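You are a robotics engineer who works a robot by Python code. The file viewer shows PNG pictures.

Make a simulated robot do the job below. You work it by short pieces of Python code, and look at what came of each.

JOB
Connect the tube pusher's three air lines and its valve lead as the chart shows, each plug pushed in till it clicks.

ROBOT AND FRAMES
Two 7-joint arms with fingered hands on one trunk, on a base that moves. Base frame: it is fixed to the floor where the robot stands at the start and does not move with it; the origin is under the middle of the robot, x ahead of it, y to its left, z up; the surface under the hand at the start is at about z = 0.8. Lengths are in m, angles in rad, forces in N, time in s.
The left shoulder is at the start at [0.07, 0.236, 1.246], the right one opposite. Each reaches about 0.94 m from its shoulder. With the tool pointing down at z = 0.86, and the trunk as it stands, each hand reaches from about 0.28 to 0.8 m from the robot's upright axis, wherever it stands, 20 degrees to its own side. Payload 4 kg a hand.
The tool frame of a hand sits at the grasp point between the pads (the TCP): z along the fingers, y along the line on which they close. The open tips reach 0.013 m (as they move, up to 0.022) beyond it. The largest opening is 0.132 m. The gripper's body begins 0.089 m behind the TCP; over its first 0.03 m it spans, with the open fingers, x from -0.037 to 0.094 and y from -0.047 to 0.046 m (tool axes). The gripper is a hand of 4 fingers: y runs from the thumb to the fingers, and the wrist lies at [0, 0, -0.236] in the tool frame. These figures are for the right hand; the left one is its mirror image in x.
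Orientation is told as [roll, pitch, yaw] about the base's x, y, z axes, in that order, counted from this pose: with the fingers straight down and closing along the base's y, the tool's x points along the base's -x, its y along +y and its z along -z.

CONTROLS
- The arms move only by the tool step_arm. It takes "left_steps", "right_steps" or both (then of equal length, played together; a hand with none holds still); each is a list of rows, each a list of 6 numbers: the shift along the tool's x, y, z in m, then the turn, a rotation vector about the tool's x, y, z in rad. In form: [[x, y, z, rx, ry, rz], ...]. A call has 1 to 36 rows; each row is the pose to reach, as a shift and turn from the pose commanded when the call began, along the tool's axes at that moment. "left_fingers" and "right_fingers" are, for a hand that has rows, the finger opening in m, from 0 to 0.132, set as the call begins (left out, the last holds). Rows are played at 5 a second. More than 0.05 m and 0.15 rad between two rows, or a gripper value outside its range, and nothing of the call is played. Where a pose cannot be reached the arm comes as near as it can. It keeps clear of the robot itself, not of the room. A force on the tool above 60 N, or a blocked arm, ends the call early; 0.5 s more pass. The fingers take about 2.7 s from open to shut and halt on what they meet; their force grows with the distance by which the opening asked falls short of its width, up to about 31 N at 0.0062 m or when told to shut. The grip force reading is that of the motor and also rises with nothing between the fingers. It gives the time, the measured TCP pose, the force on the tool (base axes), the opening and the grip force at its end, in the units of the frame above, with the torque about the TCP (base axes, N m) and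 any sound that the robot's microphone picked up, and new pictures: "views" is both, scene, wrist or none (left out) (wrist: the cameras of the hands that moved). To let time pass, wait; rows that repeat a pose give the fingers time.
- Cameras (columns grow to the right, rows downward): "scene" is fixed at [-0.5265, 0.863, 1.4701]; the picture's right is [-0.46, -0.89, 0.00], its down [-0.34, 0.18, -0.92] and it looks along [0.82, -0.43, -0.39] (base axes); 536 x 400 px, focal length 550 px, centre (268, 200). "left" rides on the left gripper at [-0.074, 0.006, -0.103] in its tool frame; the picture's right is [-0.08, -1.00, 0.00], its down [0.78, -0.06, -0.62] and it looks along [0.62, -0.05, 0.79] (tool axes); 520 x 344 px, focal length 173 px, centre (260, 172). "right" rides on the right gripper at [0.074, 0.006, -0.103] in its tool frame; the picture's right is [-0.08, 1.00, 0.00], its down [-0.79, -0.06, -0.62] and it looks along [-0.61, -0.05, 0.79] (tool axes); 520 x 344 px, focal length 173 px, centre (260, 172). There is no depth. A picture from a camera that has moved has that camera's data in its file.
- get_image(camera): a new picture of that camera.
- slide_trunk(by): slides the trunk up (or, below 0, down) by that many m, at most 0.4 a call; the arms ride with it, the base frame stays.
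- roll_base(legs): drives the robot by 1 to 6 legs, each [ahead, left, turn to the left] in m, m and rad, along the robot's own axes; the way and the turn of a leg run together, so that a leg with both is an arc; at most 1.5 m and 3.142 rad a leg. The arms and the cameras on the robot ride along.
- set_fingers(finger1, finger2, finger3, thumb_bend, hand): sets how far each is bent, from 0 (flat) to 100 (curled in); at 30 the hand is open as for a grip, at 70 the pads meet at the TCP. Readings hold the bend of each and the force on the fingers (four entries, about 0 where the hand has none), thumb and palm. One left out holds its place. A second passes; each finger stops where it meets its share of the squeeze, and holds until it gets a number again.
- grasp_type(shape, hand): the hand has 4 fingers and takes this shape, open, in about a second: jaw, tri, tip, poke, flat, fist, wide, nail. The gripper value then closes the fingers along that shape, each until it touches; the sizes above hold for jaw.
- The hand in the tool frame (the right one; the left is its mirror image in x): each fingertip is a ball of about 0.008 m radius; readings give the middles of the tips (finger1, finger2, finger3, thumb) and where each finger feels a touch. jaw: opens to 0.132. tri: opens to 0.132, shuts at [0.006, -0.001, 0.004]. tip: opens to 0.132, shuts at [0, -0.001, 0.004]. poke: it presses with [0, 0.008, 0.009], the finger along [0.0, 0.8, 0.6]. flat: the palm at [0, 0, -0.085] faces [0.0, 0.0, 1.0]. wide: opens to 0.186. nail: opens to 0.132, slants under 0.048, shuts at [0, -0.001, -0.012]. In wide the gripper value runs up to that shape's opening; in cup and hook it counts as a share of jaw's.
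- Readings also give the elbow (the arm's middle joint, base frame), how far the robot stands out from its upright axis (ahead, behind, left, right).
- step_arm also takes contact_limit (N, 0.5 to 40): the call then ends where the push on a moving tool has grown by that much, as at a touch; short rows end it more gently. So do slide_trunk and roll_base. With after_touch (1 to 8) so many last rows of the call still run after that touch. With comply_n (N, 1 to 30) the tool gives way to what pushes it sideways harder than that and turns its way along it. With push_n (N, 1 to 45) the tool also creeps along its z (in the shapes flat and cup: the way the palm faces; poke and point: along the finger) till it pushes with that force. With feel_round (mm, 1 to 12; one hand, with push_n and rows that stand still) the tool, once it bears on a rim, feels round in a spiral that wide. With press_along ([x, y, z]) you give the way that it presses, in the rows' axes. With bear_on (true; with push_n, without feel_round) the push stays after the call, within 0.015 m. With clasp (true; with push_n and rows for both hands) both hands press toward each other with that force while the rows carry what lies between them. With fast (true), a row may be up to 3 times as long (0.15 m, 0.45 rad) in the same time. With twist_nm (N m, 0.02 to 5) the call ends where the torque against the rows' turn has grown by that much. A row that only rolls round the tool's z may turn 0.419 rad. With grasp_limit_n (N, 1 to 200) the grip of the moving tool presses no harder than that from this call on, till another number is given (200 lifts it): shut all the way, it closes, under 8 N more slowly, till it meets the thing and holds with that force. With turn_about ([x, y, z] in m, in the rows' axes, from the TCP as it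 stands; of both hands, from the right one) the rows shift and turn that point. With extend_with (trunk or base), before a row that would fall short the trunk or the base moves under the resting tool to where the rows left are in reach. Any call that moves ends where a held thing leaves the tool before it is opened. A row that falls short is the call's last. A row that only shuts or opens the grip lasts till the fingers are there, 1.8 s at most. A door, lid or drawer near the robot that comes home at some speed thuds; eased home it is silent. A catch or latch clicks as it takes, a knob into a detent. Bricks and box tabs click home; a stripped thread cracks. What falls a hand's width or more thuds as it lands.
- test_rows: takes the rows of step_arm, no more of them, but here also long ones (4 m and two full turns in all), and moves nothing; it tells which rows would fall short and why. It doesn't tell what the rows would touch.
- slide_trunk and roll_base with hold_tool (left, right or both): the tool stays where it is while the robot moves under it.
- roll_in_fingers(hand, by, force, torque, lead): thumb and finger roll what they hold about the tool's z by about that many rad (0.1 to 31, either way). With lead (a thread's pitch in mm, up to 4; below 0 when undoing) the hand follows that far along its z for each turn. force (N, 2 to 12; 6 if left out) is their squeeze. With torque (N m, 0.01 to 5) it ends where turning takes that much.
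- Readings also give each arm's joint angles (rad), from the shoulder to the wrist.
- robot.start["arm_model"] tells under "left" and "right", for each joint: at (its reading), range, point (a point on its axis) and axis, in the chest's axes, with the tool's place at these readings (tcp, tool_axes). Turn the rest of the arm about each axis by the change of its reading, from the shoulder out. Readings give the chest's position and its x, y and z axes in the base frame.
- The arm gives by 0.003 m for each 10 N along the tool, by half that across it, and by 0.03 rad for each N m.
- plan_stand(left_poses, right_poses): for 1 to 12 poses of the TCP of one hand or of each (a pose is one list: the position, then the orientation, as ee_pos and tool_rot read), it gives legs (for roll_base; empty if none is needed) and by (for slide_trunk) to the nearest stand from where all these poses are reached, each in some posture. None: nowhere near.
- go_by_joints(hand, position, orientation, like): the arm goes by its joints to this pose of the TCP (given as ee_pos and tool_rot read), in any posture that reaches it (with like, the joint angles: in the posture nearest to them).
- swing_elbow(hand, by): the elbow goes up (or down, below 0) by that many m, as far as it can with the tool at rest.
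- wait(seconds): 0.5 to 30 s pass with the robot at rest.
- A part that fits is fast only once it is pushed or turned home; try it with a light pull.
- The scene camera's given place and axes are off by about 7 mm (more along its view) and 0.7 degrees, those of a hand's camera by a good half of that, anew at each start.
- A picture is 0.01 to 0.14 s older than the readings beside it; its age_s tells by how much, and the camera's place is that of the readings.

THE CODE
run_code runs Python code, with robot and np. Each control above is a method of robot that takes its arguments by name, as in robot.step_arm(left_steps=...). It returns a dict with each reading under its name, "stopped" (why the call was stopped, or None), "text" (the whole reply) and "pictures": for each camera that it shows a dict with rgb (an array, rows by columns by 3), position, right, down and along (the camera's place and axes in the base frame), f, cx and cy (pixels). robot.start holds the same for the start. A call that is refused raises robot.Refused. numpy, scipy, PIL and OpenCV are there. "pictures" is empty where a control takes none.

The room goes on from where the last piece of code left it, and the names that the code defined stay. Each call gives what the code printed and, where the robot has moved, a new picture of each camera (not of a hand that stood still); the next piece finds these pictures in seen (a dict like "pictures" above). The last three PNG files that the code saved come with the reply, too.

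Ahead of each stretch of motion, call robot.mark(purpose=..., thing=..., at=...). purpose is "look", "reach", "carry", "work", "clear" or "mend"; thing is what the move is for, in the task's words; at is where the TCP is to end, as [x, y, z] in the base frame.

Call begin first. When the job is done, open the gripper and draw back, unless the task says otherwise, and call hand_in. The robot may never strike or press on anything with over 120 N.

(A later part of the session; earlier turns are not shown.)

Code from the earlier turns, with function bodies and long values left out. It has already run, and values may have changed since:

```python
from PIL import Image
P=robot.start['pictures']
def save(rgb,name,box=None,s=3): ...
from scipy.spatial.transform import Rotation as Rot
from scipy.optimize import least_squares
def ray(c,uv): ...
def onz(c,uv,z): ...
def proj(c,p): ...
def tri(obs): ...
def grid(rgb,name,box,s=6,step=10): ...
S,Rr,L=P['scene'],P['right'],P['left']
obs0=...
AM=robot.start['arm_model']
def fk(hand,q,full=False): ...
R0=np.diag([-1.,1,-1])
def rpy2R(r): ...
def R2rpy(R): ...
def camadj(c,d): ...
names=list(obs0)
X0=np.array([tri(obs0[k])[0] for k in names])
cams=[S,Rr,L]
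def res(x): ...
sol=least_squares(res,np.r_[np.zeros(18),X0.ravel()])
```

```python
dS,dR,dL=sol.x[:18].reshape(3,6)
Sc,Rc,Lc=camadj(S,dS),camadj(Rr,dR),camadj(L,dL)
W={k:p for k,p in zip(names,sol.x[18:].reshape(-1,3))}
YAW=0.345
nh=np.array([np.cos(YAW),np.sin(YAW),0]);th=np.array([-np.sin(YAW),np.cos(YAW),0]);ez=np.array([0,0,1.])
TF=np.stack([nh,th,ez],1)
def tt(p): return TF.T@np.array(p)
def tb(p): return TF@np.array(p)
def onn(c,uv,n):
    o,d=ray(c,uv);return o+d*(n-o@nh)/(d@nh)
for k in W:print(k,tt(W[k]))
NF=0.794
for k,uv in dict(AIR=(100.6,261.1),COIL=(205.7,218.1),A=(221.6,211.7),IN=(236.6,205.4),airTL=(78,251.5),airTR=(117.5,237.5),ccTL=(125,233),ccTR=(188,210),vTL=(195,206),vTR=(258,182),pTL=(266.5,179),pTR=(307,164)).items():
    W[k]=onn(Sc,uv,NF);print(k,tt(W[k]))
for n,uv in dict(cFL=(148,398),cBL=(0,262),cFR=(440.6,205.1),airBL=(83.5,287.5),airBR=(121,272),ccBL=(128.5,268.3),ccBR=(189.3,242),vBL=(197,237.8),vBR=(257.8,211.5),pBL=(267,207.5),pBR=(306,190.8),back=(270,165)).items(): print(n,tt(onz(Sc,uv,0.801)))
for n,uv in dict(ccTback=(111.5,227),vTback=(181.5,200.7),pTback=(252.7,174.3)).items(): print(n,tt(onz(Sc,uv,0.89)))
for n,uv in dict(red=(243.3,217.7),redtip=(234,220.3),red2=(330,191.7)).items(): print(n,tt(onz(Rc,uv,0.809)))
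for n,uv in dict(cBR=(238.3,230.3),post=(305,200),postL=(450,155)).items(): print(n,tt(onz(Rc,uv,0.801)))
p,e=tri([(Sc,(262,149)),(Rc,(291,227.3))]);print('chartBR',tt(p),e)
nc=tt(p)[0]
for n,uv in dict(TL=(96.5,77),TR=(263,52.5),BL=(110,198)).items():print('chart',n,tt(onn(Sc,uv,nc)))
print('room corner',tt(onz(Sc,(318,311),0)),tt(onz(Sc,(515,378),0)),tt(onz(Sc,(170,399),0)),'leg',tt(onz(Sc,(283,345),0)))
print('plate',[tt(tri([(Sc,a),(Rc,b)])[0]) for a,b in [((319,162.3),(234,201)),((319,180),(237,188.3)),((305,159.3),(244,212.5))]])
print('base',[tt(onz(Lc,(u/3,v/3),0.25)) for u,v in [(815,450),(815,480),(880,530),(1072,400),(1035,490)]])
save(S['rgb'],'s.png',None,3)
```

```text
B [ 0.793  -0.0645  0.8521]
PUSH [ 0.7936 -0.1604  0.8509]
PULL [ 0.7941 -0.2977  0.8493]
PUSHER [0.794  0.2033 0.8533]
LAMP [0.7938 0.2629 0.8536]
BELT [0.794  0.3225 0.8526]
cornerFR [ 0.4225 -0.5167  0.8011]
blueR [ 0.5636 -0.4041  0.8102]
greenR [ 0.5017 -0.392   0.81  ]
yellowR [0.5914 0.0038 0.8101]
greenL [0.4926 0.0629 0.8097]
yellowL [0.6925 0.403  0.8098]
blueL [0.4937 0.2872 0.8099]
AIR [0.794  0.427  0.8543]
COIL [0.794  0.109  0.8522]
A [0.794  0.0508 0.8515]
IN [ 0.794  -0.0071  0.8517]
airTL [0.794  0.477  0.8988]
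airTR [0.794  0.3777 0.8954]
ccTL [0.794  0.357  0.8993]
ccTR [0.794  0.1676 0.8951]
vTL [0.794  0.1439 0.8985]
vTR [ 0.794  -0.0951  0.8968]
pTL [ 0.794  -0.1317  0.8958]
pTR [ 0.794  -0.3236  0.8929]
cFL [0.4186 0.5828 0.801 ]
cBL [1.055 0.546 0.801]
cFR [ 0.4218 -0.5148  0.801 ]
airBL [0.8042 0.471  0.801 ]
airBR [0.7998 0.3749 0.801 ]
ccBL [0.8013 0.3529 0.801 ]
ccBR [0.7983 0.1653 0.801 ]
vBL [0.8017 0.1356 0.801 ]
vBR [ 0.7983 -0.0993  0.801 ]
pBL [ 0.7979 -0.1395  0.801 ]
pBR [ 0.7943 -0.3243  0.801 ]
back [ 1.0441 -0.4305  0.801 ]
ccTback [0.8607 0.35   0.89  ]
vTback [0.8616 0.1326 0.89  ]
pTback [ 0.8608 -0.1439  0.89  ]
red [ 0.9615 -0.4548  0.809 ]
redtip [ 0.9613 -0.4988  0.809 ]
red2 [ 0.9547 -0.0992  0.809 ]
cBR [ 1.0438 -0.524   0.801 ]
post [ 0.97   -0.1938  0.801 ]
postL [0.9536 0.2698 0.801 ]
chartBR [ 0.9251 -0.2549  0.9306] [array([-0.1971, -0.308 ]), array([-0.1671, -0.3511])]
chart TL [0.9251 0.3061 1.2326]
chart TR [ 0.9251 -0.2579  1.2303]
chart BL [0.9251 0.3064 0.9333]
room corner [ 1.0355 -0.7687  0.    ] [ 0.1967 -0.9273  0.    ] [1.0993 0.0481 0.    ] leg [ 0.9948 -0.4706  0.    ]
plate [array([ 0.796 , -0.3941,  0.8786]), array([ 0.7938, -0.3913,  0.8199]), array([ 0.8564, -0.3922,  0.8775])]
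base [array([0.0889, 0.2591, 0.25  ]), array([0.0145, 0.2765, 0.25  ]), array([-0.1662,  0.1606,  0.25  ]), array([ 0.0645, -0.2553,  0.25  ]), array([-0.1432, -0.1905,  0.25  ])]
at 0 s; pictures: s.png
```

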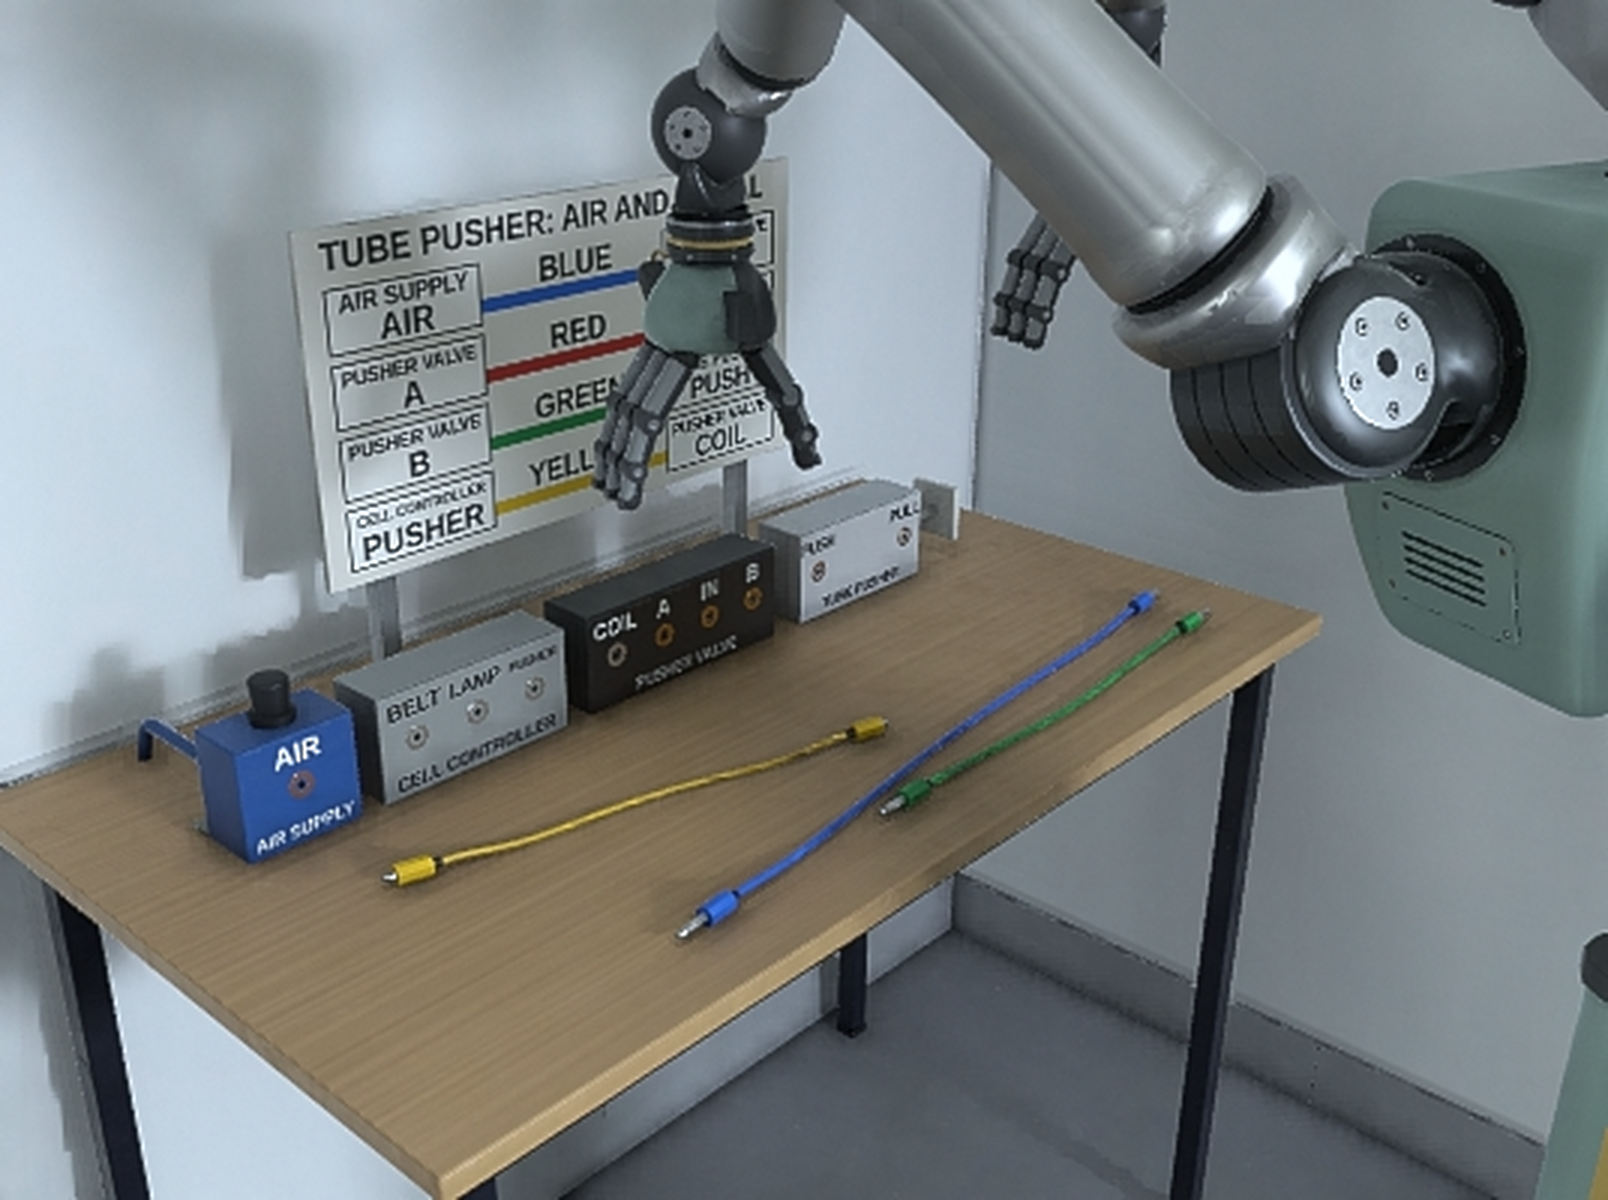

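```python
def mosaic(items,name,s=12,w=50,h=34,cols=2):
    from PIL import ImageDraw
    rows=(len(items)+cols-1)//cols
    out=Image.new('RGB',(cols*w*s,rows*h*s))
    for i,(c,(u,v)) in enumerate(items):
        x0=int(round(u-w/2));y0=int(round(v-h/2))
        im=Image.fromarray(c['rgb']).crop((x0,y0,x0+w,y0+h)).resize((w*s,h*s),Image.BICUBIC);d=ImageDraw.Draw(im)
        for x in range((x0//5+1)*5,x0+w,5):
            X=(x-x0)*s;d.line([(X,0),(X,8)],fill=(255,255,0));d.text((X+2,8),str(x),fill=(255,255,0))
        for y in range((y0//5+1)*5,y0+h,5):
            Y=(y-y0)*s;d.line([(0,Y),(8,Y)],fill=(255,255,0));d.text((10,Y-4),str(y),fill=(255,255,0))
        out.paste(im,((i%cols)*w*s,(i//cols)*h*s));print(i,'origin',x0,y0,'at',(i%cols)*w*s,(i//cols)*h*s)
    out.save(name)
mosaic([(L,(139,53)),(L,(362,47)),(L,(232,134)),(L,(326,109)),(S,(137,290)),(S,(236,305))],'a.png',14)
print('walls',[tt(onz(Sc,(u/3,v/3),0)) for u,v in [(952,925),(1250,1043),(1550,1160),(570,1197),(800,1020)]])
```

```text
0 origin 114 36 at 0 0
1 origin 337 30 at 700 0
2 origin 207 117 at 0 476
3 origin 301 92 at 700 476
4 origin 112 273 at 0 952
5 origin 211 288 at 700 952
walls [array([ 1.0507, -0.7838,  0.    ]), array([ 0.5695, -0.8362,  0.    ]), array([ 0.1748, -0.8825,  0.    ]), array([ 1.0451, -0.0014,  0.    ]), array([ 1.0679, -0.4491,  0.    ])]
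at 0 s; pictures: a.png
```

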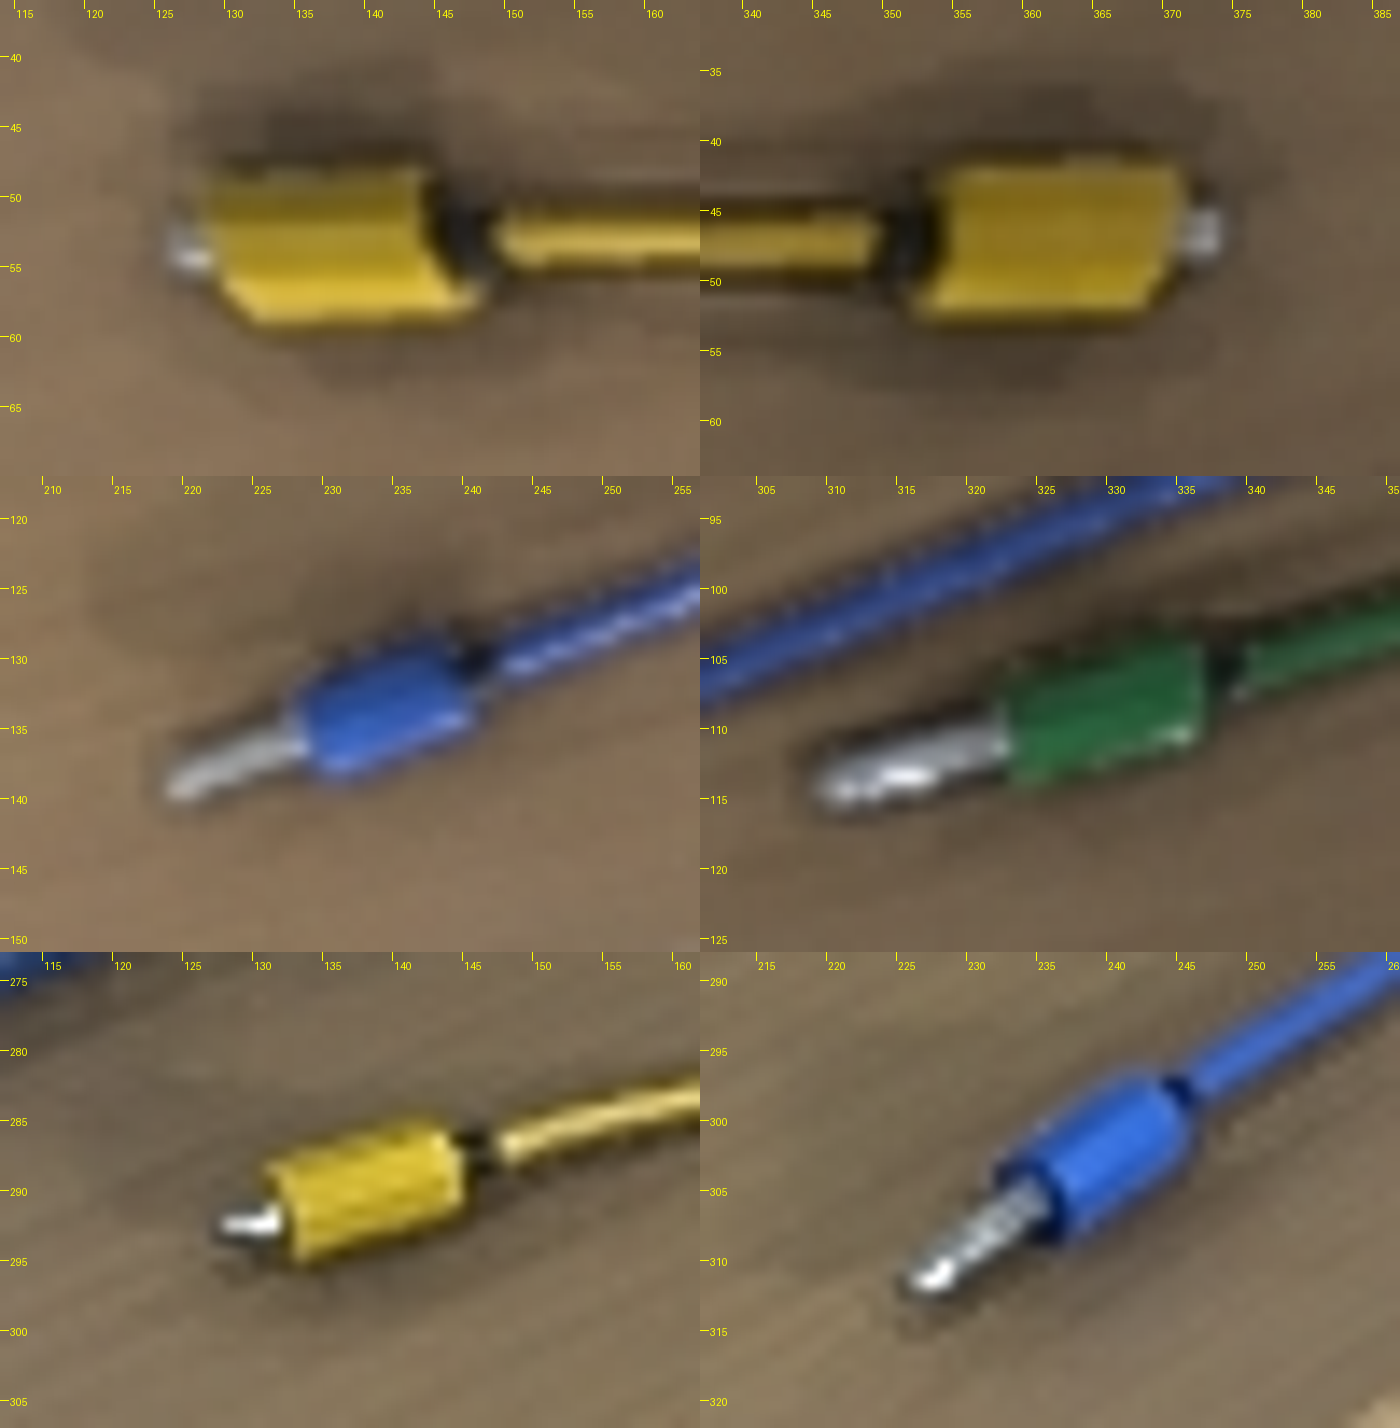

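```python
for n,pts in dict(yL=[(125.8,53.6),(130,53.5),(146,53.2),(149.3,53)],yR=[(374.5,46.5),(370,46.7),(353.7,47),(349.7,47.2)],bL=[(218.8,139.5),(229,135.8),(240,132),(242.7,131)],gL=[(309,114.8),(323,111),(337,107.2),(339.8,106.3)]).items():
    q=np.array([tt(onz(Lc,uv,0.810)) for uv in pts]);d=q[0]-q[3]
    print(n,q[1:3].mean(0),np.linalg.norm(np.diff(q,axis=0),axis=1),'dir',np.degrees(np.arctan2(d[1],d[0])))
def width(c,a,b,p):
    o,d1=ray(c,a);o,d2=ray(c,b);return np.linalg.norm(d1-d2)*np.linalg.norm(p-o)
print(width(Lc,(362,41.4),(362,53),W['yellowR']),width(Lc,(329,104.8),(331,113.2),W['greenL']),width(Lc,(355,45),(355,49.4),W['yellowR']),width(Sc,(137.3,286.3),(139,293.6),W['yellowL']),width(Sc,(237,299.7),(241.7,306),W['blueL']))
def toolR(hand,az,tilt,roll=0):
    # az: direction of the plug tip in the table frame (0 = at the boxes); tilt: fingers lean forward
    f=np.cos(az)*nh+np.sin(az)*th
    z=-ez*np.cos(tilt)+f*np.sin(tilt);x=-f*np.cos(tilt)-ez*np.sin(tilt)
    if hand=='left':x=-x
    R=np.stack([x,np.cross(z,x),z],1)
    return Rot.from_rotvec(f*roll).as_matrix()@R
def ik(hand,p,R,q0,w=1e-3):
    lo,hi=np.array(AM[hand]['range']).T
    def r(q):
        a,b=fk(hand,q);return np.r_[(a-p)*10,Rot.from_matrix(b@R.T).as_rotvec()*2,w*10*(q-q0)]
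    s=least_squares(r,np.clip(q0,lo+.031,hi-.031),bounds=(lo+.03,hi-.03),max_nfev=60)
    a,b=fk(hand,s.x);return s.x,np.linalg.norm(a-p),np.linalg.norm(Rot.from_matrix(b@R.T).as_rotvec())
def chestpose(nb,tb_,dz,p,R): return TF.T@p-np.array([nb,tb_,1.246+dz]),TF.T@R
rng=np.random.default_rng(0)
def best(hand,p,R,n=4):
    lo,hi=np.array(AM[hand]['range']).T;out=None
    for i in range(n):
        q0=np.array([0.6,0.8,0,1.5,0,0,0])+rng.normal(size=7)*[.4,.4,.6,.3,.4,.5,1.2]
        q,e,a=ik(hand,p,R,q0)
        m=np.min(np.minimum(q-lo,hi-q))
        sc=e*100+a*10-m*.1
        if out is None or sc<out[0]:out=(sc,q,e,a,m)
    return out[1:]
d=np.radians
T30=d(28)
poses={'yL':((.6925,.403,.81),75),'yR':((.591,.004,.81),-108),'bL':((.494,.287,.81),100),'bR':((.564,-.404,.81),-85),'gL':((.493,.063,.81),92),'gR':((.502,-.392,.81),-85),'rR':((.9615,-.455,.81),-90),
'AIR':((.78,.427,.852),0),'PUSHER':((.78,.203,.852),0),'IN':((.78,-.007,.852),0),'PULL':((.78,-.298,.852),0)}
for hand in ('right','left'):
  for k,(p,az) in poses.items():
    q,e,a,m=best(hand,*chestpose(.14,0.0,0,tb(p),toolR(hand,d(az),T30)))
    print(hand,k,np.round(q,2),round(e,3),round(a,2),round(m,2))
```

```text
yL [0.6922 0.4018 0.81  ] [0.0078 0.0297 0.0062] dir 75.67879955984858
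yR [0.592  0.0048 0.81  ] [0.008  0.0293 0.0072] dir -104.196517290862
bL [0.4931 0.2877 0.81  ] [0.0282 0.0293 0.0071] dir 94.92565556366938
gL [0.4925 0.0634 0.81  ] [0.0308 0.03   0.0059] dir 90.81508898828437
0.017860422637869557 0.018575059388458427 0.00682648308419595 0.01641494727966803 0.01659249630429609
right yL [ 1.06 -0.37 -1.45  0.77 -0.68 -0.33 -0.55] 0.046 0.22 0.03
right yR [ 0.4  -0.08 -0.81  1.47  0.   -1.98  1.05] 0.05 0.27 0.03
right bL [ 0.71 -0.26 -1.06  1.26 -1.35 -0.77 -0.75] 0.0 0.0 0.12
right bR [-0.06  0.48 -0.11  2.05 -0.06 -1.96  0.11] 0.0 0.0 0.05
right gL [ 0.9   0.46 -1.34  2.   -1.2  -0.46 -0.36] 0.0 0.0 0.27
right gR [-0.25  0.37  0.03  2.22 -0.31 -1.98  0.26] 0.0 0.0 0.03
right rR [ 1.17  0.19 -0.46  0.18 -0.   -1.1   0.02] 0.042 0.21 0.14
right AIR [ 0.99 -0.37 -1.33  0.87 -0.42 -0.83  0.23] 0.096 0.47 0.03
right PUSHER [ 0.9  -0.37 -0.9   0.84 -0.5  -1.34 -0.14] 0.001 0.01 0.03
right IN [ 0.51 -0.01 -0.57  1.54 -0.26 -1.56 -0.74] 0.0 0.0 0.39
right PULL [ 1.47  0.91 -1.79  1.68 -0.9  -0.42  0.67] 0.0 0.0 0.56
left yL [ 0.26  0.42 -0.2   1.69 -0.1  -1.81 -0.05] 0.0 0.0 0.19
left yR [ 1.39  0.53 -1.83  1.72 -0.88  0.12 -0.72] 0.0 0.0 0.59
left bL [-0.2   0.52 -0.36  2.26 -0.   -1.98  0.61] 0.021 0.18 0.03
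left bR [ 0.99 -0.37 -1.45  0.99 -0.83 -0.44 -0.52] 0.023 0.14 0.03
left gL [ 0.13  0.31 -0.93  2.08  0.   -1.98  0.91] 0.038 0.33 0.03
left gR [ 0.91 -0.37 -1.43  1.12 -0.92 -0.58 -0.45] 0.013 0.09 0.03
left rR [ 1.23 -0.37 -1.75  0.47 -0.33  0.07 -0.6 ] 0.196 0.57 0.03
left AIR [ 0.93  1.07 -1.02  1.51 -1.02 -0.41  0.17] 0.0 0.0 0.44
left PUSHER [ 0.3   0.02 -0.1   1.75  0.04 -1.56 -1.51] 0.0 0.0 0.42
left IN [ 0.51 -0.02 -0.65  1.52  0.06 -1.56 -0.98] 0.0 0.0 0.38
left PULL [ 0.94 -0.37 -1.1   0.85 -0.51 -1.12  0.07] 0.033 0.21 0.03
at 0 s; pictures: none, as the robot has not moved
```

```python
import time
def Rv(v):
    a=np.linalg.norm(v)
    if a<1e-12:return np.eye(3)
    k=v/a;K=np.array([[0,-k[2],k[1]],[k[2],0,-k[0]],[-k[1],k[0],0]]);return np.eye(3)+np.sin(a)*K+(1-np.cos(a))*K@K
MOD={h:(np.array(AM[h]['axis'])/np.linalg.norm(AM[h]['axis'],axis=1)[:,None],np.array(AM[h]['point']),np.array(AM[h]['at']),np.array(AM[h]['tcp']),Rot.from_matrix(np.array(AM[h]['tool_axes']).T).as_matrix(),np.array(AM[h]['range'])) for h in AM}
def fk(hand,q,full=False):
    A,Pp,at,tcp,TA,rg=MOD[hand];R=np.eye(3);t=np.zeros(3);pts=[];axs=[]
    for i in range(7):
        pts.append(R@Pp[i]+t);axs.append(R@A[i]);Ri=Rv(A[i]*(q[i]-at[i]));t=t+R@(Pp[i]-Ri@Pp[i]);R=R@Ri
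    return (R@tcp+t,R@TA,np.array(pts),np.array(axs)) if full else (R@tcp+t,R@TA)
def ik(hand,p,R,q0,it=60,ns=0.05):
    rg=MOD[hand][5];lo,hi=rg[:,0]+.02,rg[:,1]-.02;q=np.clip(q0,lo,hi)
    for _ in range(it):
        a,b,pts,axs=fk(hand,q,True)
        e=np.r_[p-a,Rot.from_matrix(R@b.T).as_rotvec()*.25]
        J=np.vstack([np.cross(axs,a-pts).T,axs.T*.25])
        Ji=J.T@np.linalg.inv(J@J.T+1e-4*np.eye(6))
        g=np.exp(-(q-lo)/.25)-np.exp(-(hi-q)/.25)
        dq=Ji@e+(np.eye(7)-np.linalg.pinv(J)@J)@g*ns*4
        m=np.abs(dq).max();q=np.clip(q+dq*min(1,.3/m),lo,hi)
    a,b=fk(hand,q);return q,np.linalg.norm(a-p),np.linalg.norm(Rot.from_matrix(b@R.T).as_rotvec())
def best(hand,p,R,n=2):
    lo,hi=MOD[hand][5].T;out=None
    for q0 in ([0.6,0.6,-.6,1.6,-.3,-1.2,0],[1.4,0.8,-1.6,1.6,-.9,0,0])[:n]:
        q,e,a=ik(hand,p,R,np.array(q0),40);m=np.min(np.minimum(q-lo,hi-q));sc=e*20+a*4-m
        if out is None or sc<out[0]:out=(sc,q,e,a,m)
    return out
jobs=[('left','yL'),('left','yR'),('left','bL'),('right','bL'),('left','AIR'),('left','PUSHER'),('right','gL'),('right','bR'),('right','gR'),('right','IN'),('right','PULL'),('right','rR')]
print(jobs)
t0=time.time()
for nb in (0.05,0.12,0.2,0.26):
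  for tb_ in (-0.04,0.04):
    for dz in (-0.05,0.05,0.15):
        print(nb,tb_,dz,np.round([-best(h,*chestpose(nb,tb_,dz,tb(poses[k][0]),toolR(h,d(poses[k][1]),d(25))))[0] for h,k in jobs],2))
print(time.time()-t0)
```

```text
[('left', 'yL'), ('left', 'yR'), ('left', 'bL'), ('right', 'bL'), ('left', 'AIR'), ('left', 'PUSHER'), ('right', 'gL'), ('right', 'bR'), ('right', 'gR'), ('right', 'IN'), ('right', 'PULL'), ('right', 'rR')]
0.05 -0.04 -0.05 [ 0.23  0.54 -0.08 -0.86  0.5   0.44  0.58  0.14  0.12  0.3   0.44 -2.96]
0.05 -0.04 0.05 [ 0.48  0.59  0.07 -2.29  0.66  0.56  0.62  0.19  0.16  0.28  0.57 -3.54]
0.05 -0.04 0.15 [ 0.75  0.65  0.26 -6.08  0.39  0.74  0.59  0.42  0.38  0.1   0.76 -4.37]
0.05 0.04 -0.05 [ 0.19  0.56 -0.7   0.25  0.48  0.42  0.58  0.13  0.1   0.37  0.47 -3.21]
0.05 0.04 0.05 [ 0.39  0.59 -0.35  0.21  0.63  0.6   0.64  0.25  0.21  0.47  0.61 -3.83]
0.05 0.04 0.15 [ 0.68  0.48  0.2   0.09  0.65  0.68  0.74  0.51  0.47  0.39  0.75 -4.64]
0.12 -0.04 -0.05 [ 0.19  0.55 -0.84  0.03  0.48  0.42  0.54  0.11  0.05  0.34  0.42 -1.56]
0.12 -0.04 0.05 [ 0.37  0.6  -0.25 -0.19  0.67  0.54  0.61  0.16  0.12  0.37  0.55 -2.15]
0.12 -0.04 0.15 [ 0.64  0.67  0.25 -2.    0.85  0.74  0.66  0.39  0.37  0.38  0.75 -3.  ]
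0.12 0.04 -0.05 [ 0.18  0.57 -1.57  0.27  0.46  0.41  0.4   0.09  0.05  0.38  0.44 -1.87]
0.12 0.04 0.05 [ 0.29  0.61 -1.03  0.27  0.63  0.53  0.58  0.23  0.22  0.45  0.6  -2.46]
0.12 0.04 0.15 [ 0.55  0.65  0.17  0.23  0.82  0.75  0.76  0.48  0.47  0.6   0.8  -3.3 ]
0.2 -0.04 -0.05 [ 0.14  0.46 -1.81  0.02  0.46  0.39  0.34  0.04 -0.86  0.35  0.38  0.01]
0.2 -0.04 0.05 [ 0.31  0.6  -0.03  0.06  0.7   0.51  0.54  0.14  0.16  0.4   0.52 -0.6 ]
0.2 -0.04 0.15 [ 0.58  0.7   0.27  0.04  0.92  0.75  0.7   0.39  0.4   0.5   0.76 -1.49]
0.2 0.04 -0.05 [ 0.15  0.55 -2.69  0.24  0.42  0.38  0.18  0.02 -0.18  0.38  0.4  -0.23]
0.2 0.04 0.05 [ 0.23  0.61 -1.05  0.29  0.65  0.45  0.4   0.24  0.28  0.45  0.6  -0.9 ]
0.2 0.04 0.15 [ 0.48  0.68  0.17  0.3   0.88  0.72  0.66  0.5   0.52  0.64  0.84 -1.8 ]
0.26 -0.04 -0.05 [ 0.09  0.27 -1.74 -0.57  0.46  0.35  0.22 -0.62 -1.22  0.35  0.35  0.37]
0.26 -0.04 0.05 [0.31 0.47 0.07 0.06 0.73 0.49 0.44 0.18 0.13 0.37 0.5  0.52]
0.26 -0.04 0.15 [ 0.57  0.71  0.31  0.08  0.94  0.73  0.69  0.42  0.42  0.56  0.73 -0.4 ]
0.26 0.04 -0.05 [ 0.12  0.38 -3.55  0.18  0.4   0.36  0.05 -0.05 -0.94  0.37  0.36  0.49]
0.26 0.04 0.05 [ 0.21  0.57 -0.81  0.27  0.6   0.43  0.29  0.3   0.17  0.38  0.55  0.14]
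0.26 0.04 0.15 [ 0.46  0.69  0.19  0.33  0.82  0.73  0.57  0.54  0.46  0.69  0.76 -0.69]
29.051467895507812
at 0 s; pictures: none, as the robot has not moved
```

```python
LOG=[]
def keep(r,tag=''):
    global last
    last=r;LOG.append((tag,r));return r
def show(r,hands=('left','right')):
    print('t',r['time'],'stopped',r['stopped'],'base',r.get('robot x, y, heading'),'chest',r.get('chest position'))
    for h in hands:
        print(h,'tcp',tt(r[h+'_ee_pos']),'rot',r[h+'_tool_rot'],'F',TF.T@np.array(r[h+'_wrist_force']),'M',TF.T@np.array(r[h+'_moment']),'open',r[h+'_opening'],'grip',r[h+'_finger_force'],'q',r[h+'_joint angles'])
    for k in r:
        if k not in robot.start and k!='pictures':print('  extra',k,r[k])
keep(robot.start,'start')
robot.mark(purpose='reach',thing='yellow valve lead',at=list(tb((0.592,0.005,0.81))))
r=keep(robot.roll_base(legs=[[0.12,0.022,0.343]]),'roll');print(r['text']);show(r)
```

```text
time: 2.1
left_ee_pos: [0.4459, 0.564, 1.0942]
left_tool_rot: [-0.001, 0.001, 0.335]
left_wrist_force: [-0.1, 0.3, 0.3]
left_moment: [0.0, 0.0, 0.03]
left_opening: 0.1318
left_finger_force: 0.1
left_shape: jaw
left_bend: [30.0, 30.0, 30.0, 30.0]
left_finger forces: [0.0, 0.0, 0.0, 0.0, 0.0, 0.0]
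left_fingertips: [[-0.0235, 0.0744, 0.0049], [-0.0006, 0.0742, 0.0043], [0.0228, 0.074, 0.0055], [0.0, -0.0767, 0.0044]]
left_joint angles: [-0.379, 2.456, 0.291, 1.902, -1.019, 0.667, -2.304]
left_elbow: [0.1556, 0.5332, 1.4915]
right_ee_pos: [0.6255, 0.2273, 1.1512]
right_tool_rot: [-0.001, 0.002, 0.337]
right_wrist_force: [0.0, 0.6, 0.4]
right_moment: [0.01, -0.01, -0.01]
right_opening: 0.1316
right_finger_force: 0.0
right_shape: jaw
right_bend: [30.0, 30.0, 30.0, 30.0]
right_finger forces: [0.1, 0.1, 0.0, 0.1, 0.1, 0.1]
right_fingertips: [[0.023, 0.0739, 0.0046], [-0.0002, 0.0738, 0.0048], [-0.0227, 0.0744, 0.0047], [0.0, -0.0745, 0.0034]]
right_joint angles: [2.232, 0.045, -1.909, 1.328, -1.463, 0.709, 1.208]
right_elbow: [0.519, -0.0517, 1.4535]
trunk travel left (down, up): [-0.725, 0.215]
robot x, y, heading: [0.1182, 0.0437, 0.337]
stands out: [0.597, 0.288, 0.533, 0.302]
chest position: [0.1172, 0.0454, 1.2461]
chest axes: [[0.9439, 0.3302, -0.0038], [-0.3302, 0.9439, -0.0017], [0.003, 0.0029, 1.0]]
t 2.1 stopped None base [0.1182, 0.0437, 0.337] chest [0.1172, 0.0454, 1.2461]
left tcp [0.6104 0.38   1.0942] rot [-0.001, 0.001, 0.335] F [0.0074 0.3161 0.3   ] M [0.   0.   0.03] open 0.1318 grip 0.1 q [-0.379, 2.456, 0.291, 1.902, -1.019, 0.667, -2.304]
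right tcp [0.6655 0.0024 1.1512] rot [-0.001, 0.002, 0.337] F [0.2029 0.5646 0.4   ] M [ 0.006  -0.0128 -0.01  ] open 0.1316 grip 0.0 q [2.232, 0.045, -1.909, 1.328, -1.463, 0.709, 1.208]
at 2 s; pictures: scene, right, left
```

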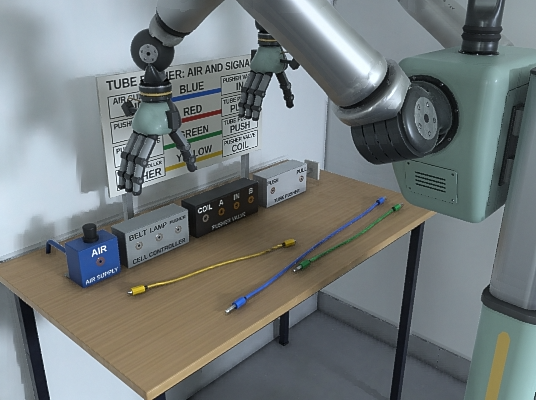

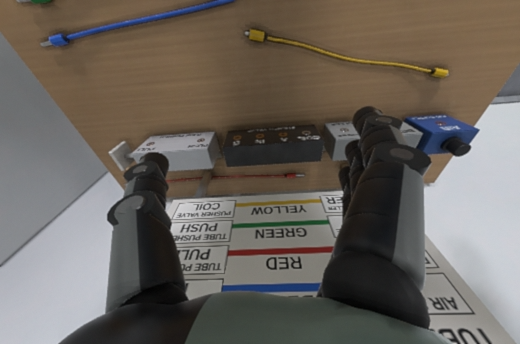

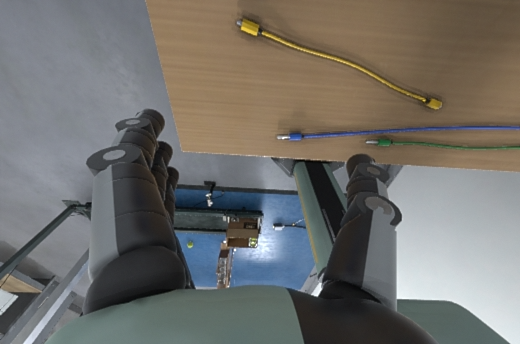

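```python
P1={k:dict(v) for k,v in seen.items()}
grid(P1['scene']['rgb'],'a.png',(150,45,290,185),7)
grid(P1['right']['rgb'],'b.png',(100,95,340,235),6)
grid(P1['right']['rgb'],'c.png',(300,10,500,180),7)
```

```text
at 2 s; pictures: a.png, b.png, c.png
```

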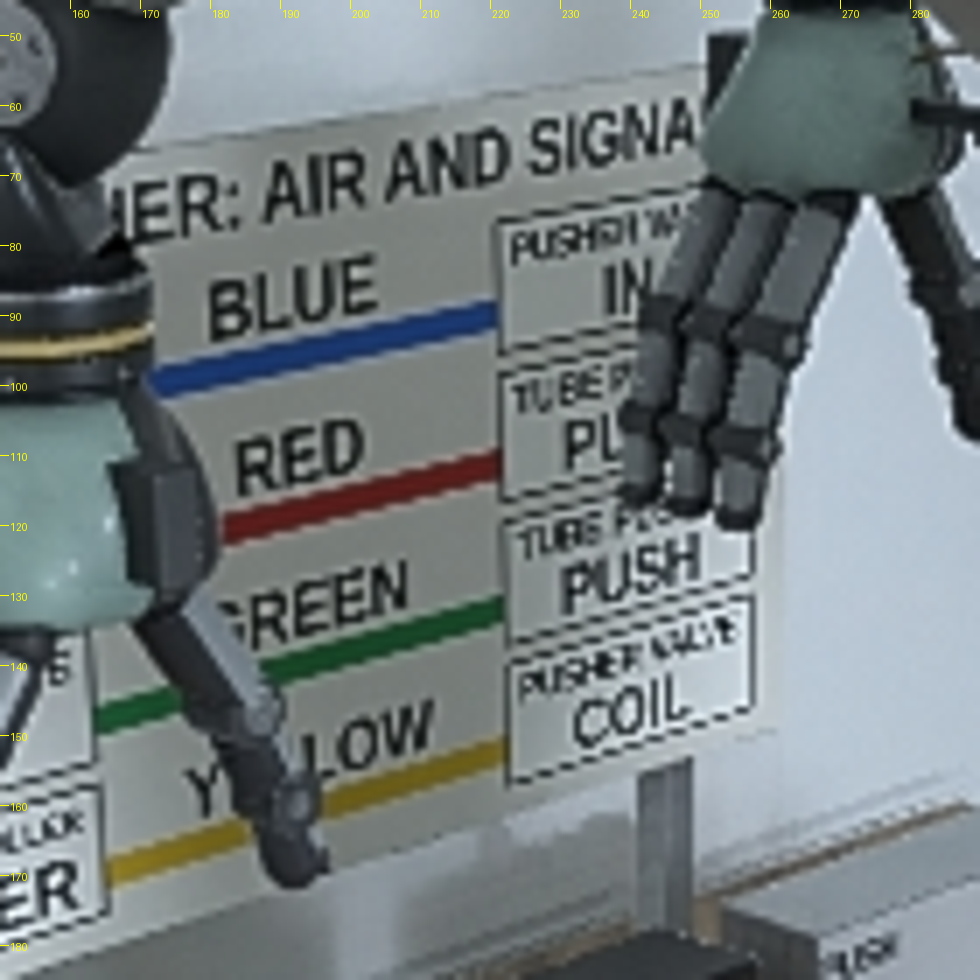

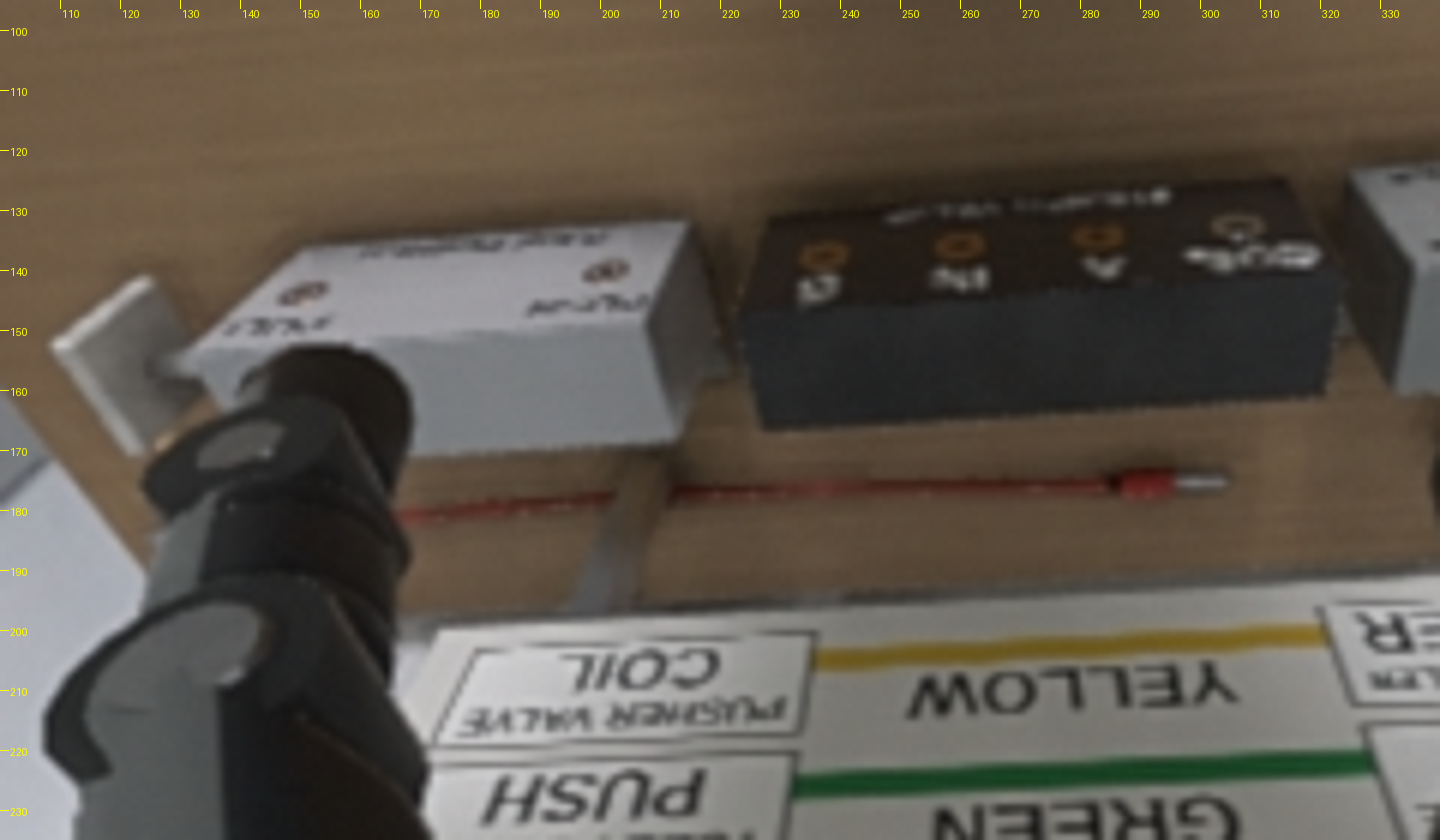

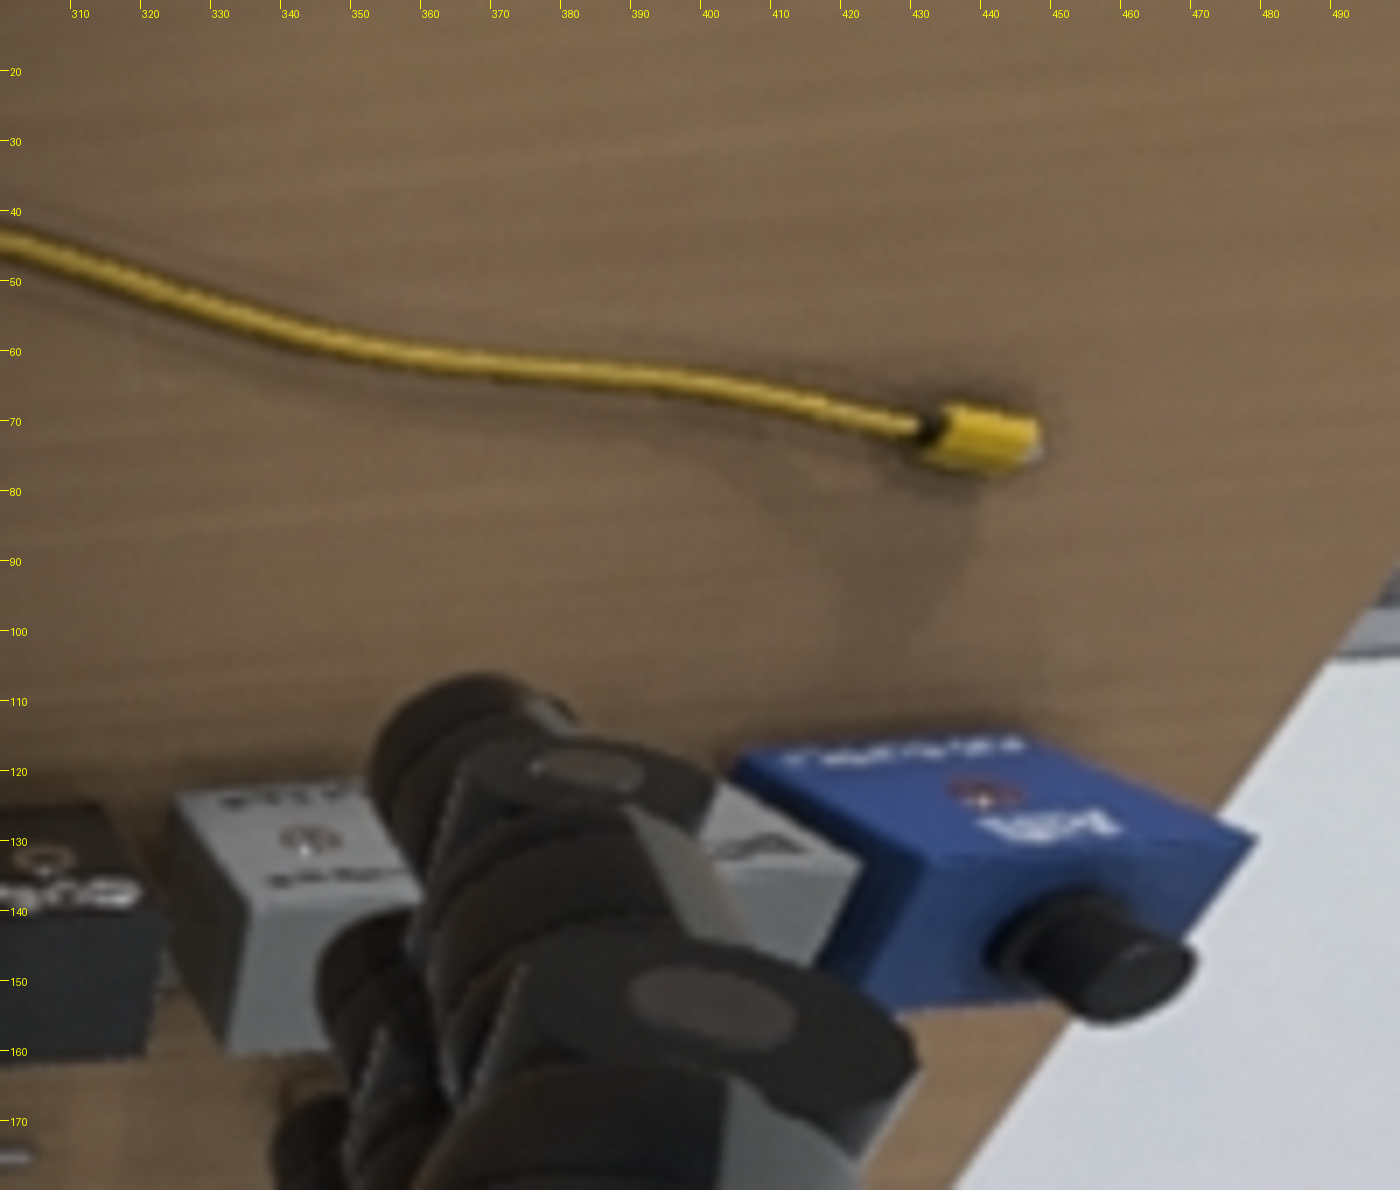

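```python
g=[robot.get_image(camera='right') for i in range(3)]
print(g[0].keys())
for x in g: 
    c=x['pictures']['right'];print(c['position'],c['along'],c['right'])
print(P1['right']['position'],P1['right']['along'])
print(np.abs(g[0]['pictures']['right']['rgb'].astype(int)-g[1]['pictures']['right']['rgb']).mean())
mosaic([(P1['right'],(258,35)),(P1['right'],(55,40)),(P1['left'],(248,27)),(P1['left'],(433,103)),(P1['left'],(292,137)),(P1['left'],(380,143))],'a.png',14)
r=keep(robot.slide_trunk(by=0.15),'trunk');show(r)
r=keep(robot.grasp_type(shape='tip',hand='left'),'tip');print(r['left_fingertips'],r['left_bend'],r['left_opening'])
```

```text
dict_keys(['stopped', 'text', 'taken', 'pictures'])
[0.5532 0.2091 1.2533] [ 0.5937  0.1547 -0.7897] [-0.2534  0.9673 -0.0011]
[0.5532 0.2091 1.2533] [ 0.5937  0.1547 -0.7897] [-0.2534  0.9673 -0.0011]
[0.5532 0.2091 1.2533] [ 0.5937  0.1547 -0.7897] [-0.2534  0.9673 -0.0011]
[0.5532 0.2091 1.2533] [ 0.5937  0.1547 -0.7897]
12.68772734048897
0 origin 233 18 at 0 0
1 origin 30 23 at 700 0
2 origin 223 10 at 0 476
3 origin 408 86 at 700 476
4 origin 267 120 at 0 952
5 origin 355 126 at 700 952
t 4.5 stopped None base [0.1182, 0.0436, 0.337] chest [0.1182, 0.0454, 1.3945]
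left tcp [0.6105 0.3799 1.2422] rot [-0.001, 0.002, 0.336] F [ 0.4029 -0.3573 -0.2   ] M [-0.006   0.0128  0.    ] open 0.1318 grip 0.0 q [-0.38, 2.456, 0.291, 1.902, -1.021, 0.667, -2.306]
right tcp [0.666  0.0032 1.2997] rot [-0.002, 0.001, 0.335] F [-0.5117 -0.2412  0.    ] M [-0.006   0.0128  0.02  ] open 0.1316 grip 0.1 q [2.231, 0.044, -1.909, 1.325, -1.464, 0.709, 1.204]
[[-0.0236, 0.1023, -0.0115], [-0.0006, 0.0742, 0.0043], [0.0228, 0.1022, -0.0101], [0.0, -0.0767, 0.0044]] [2.0, 30.0, 2.0, 26.0] 0.1319
at 5 s; pictures: scene, right, left, a.png
```

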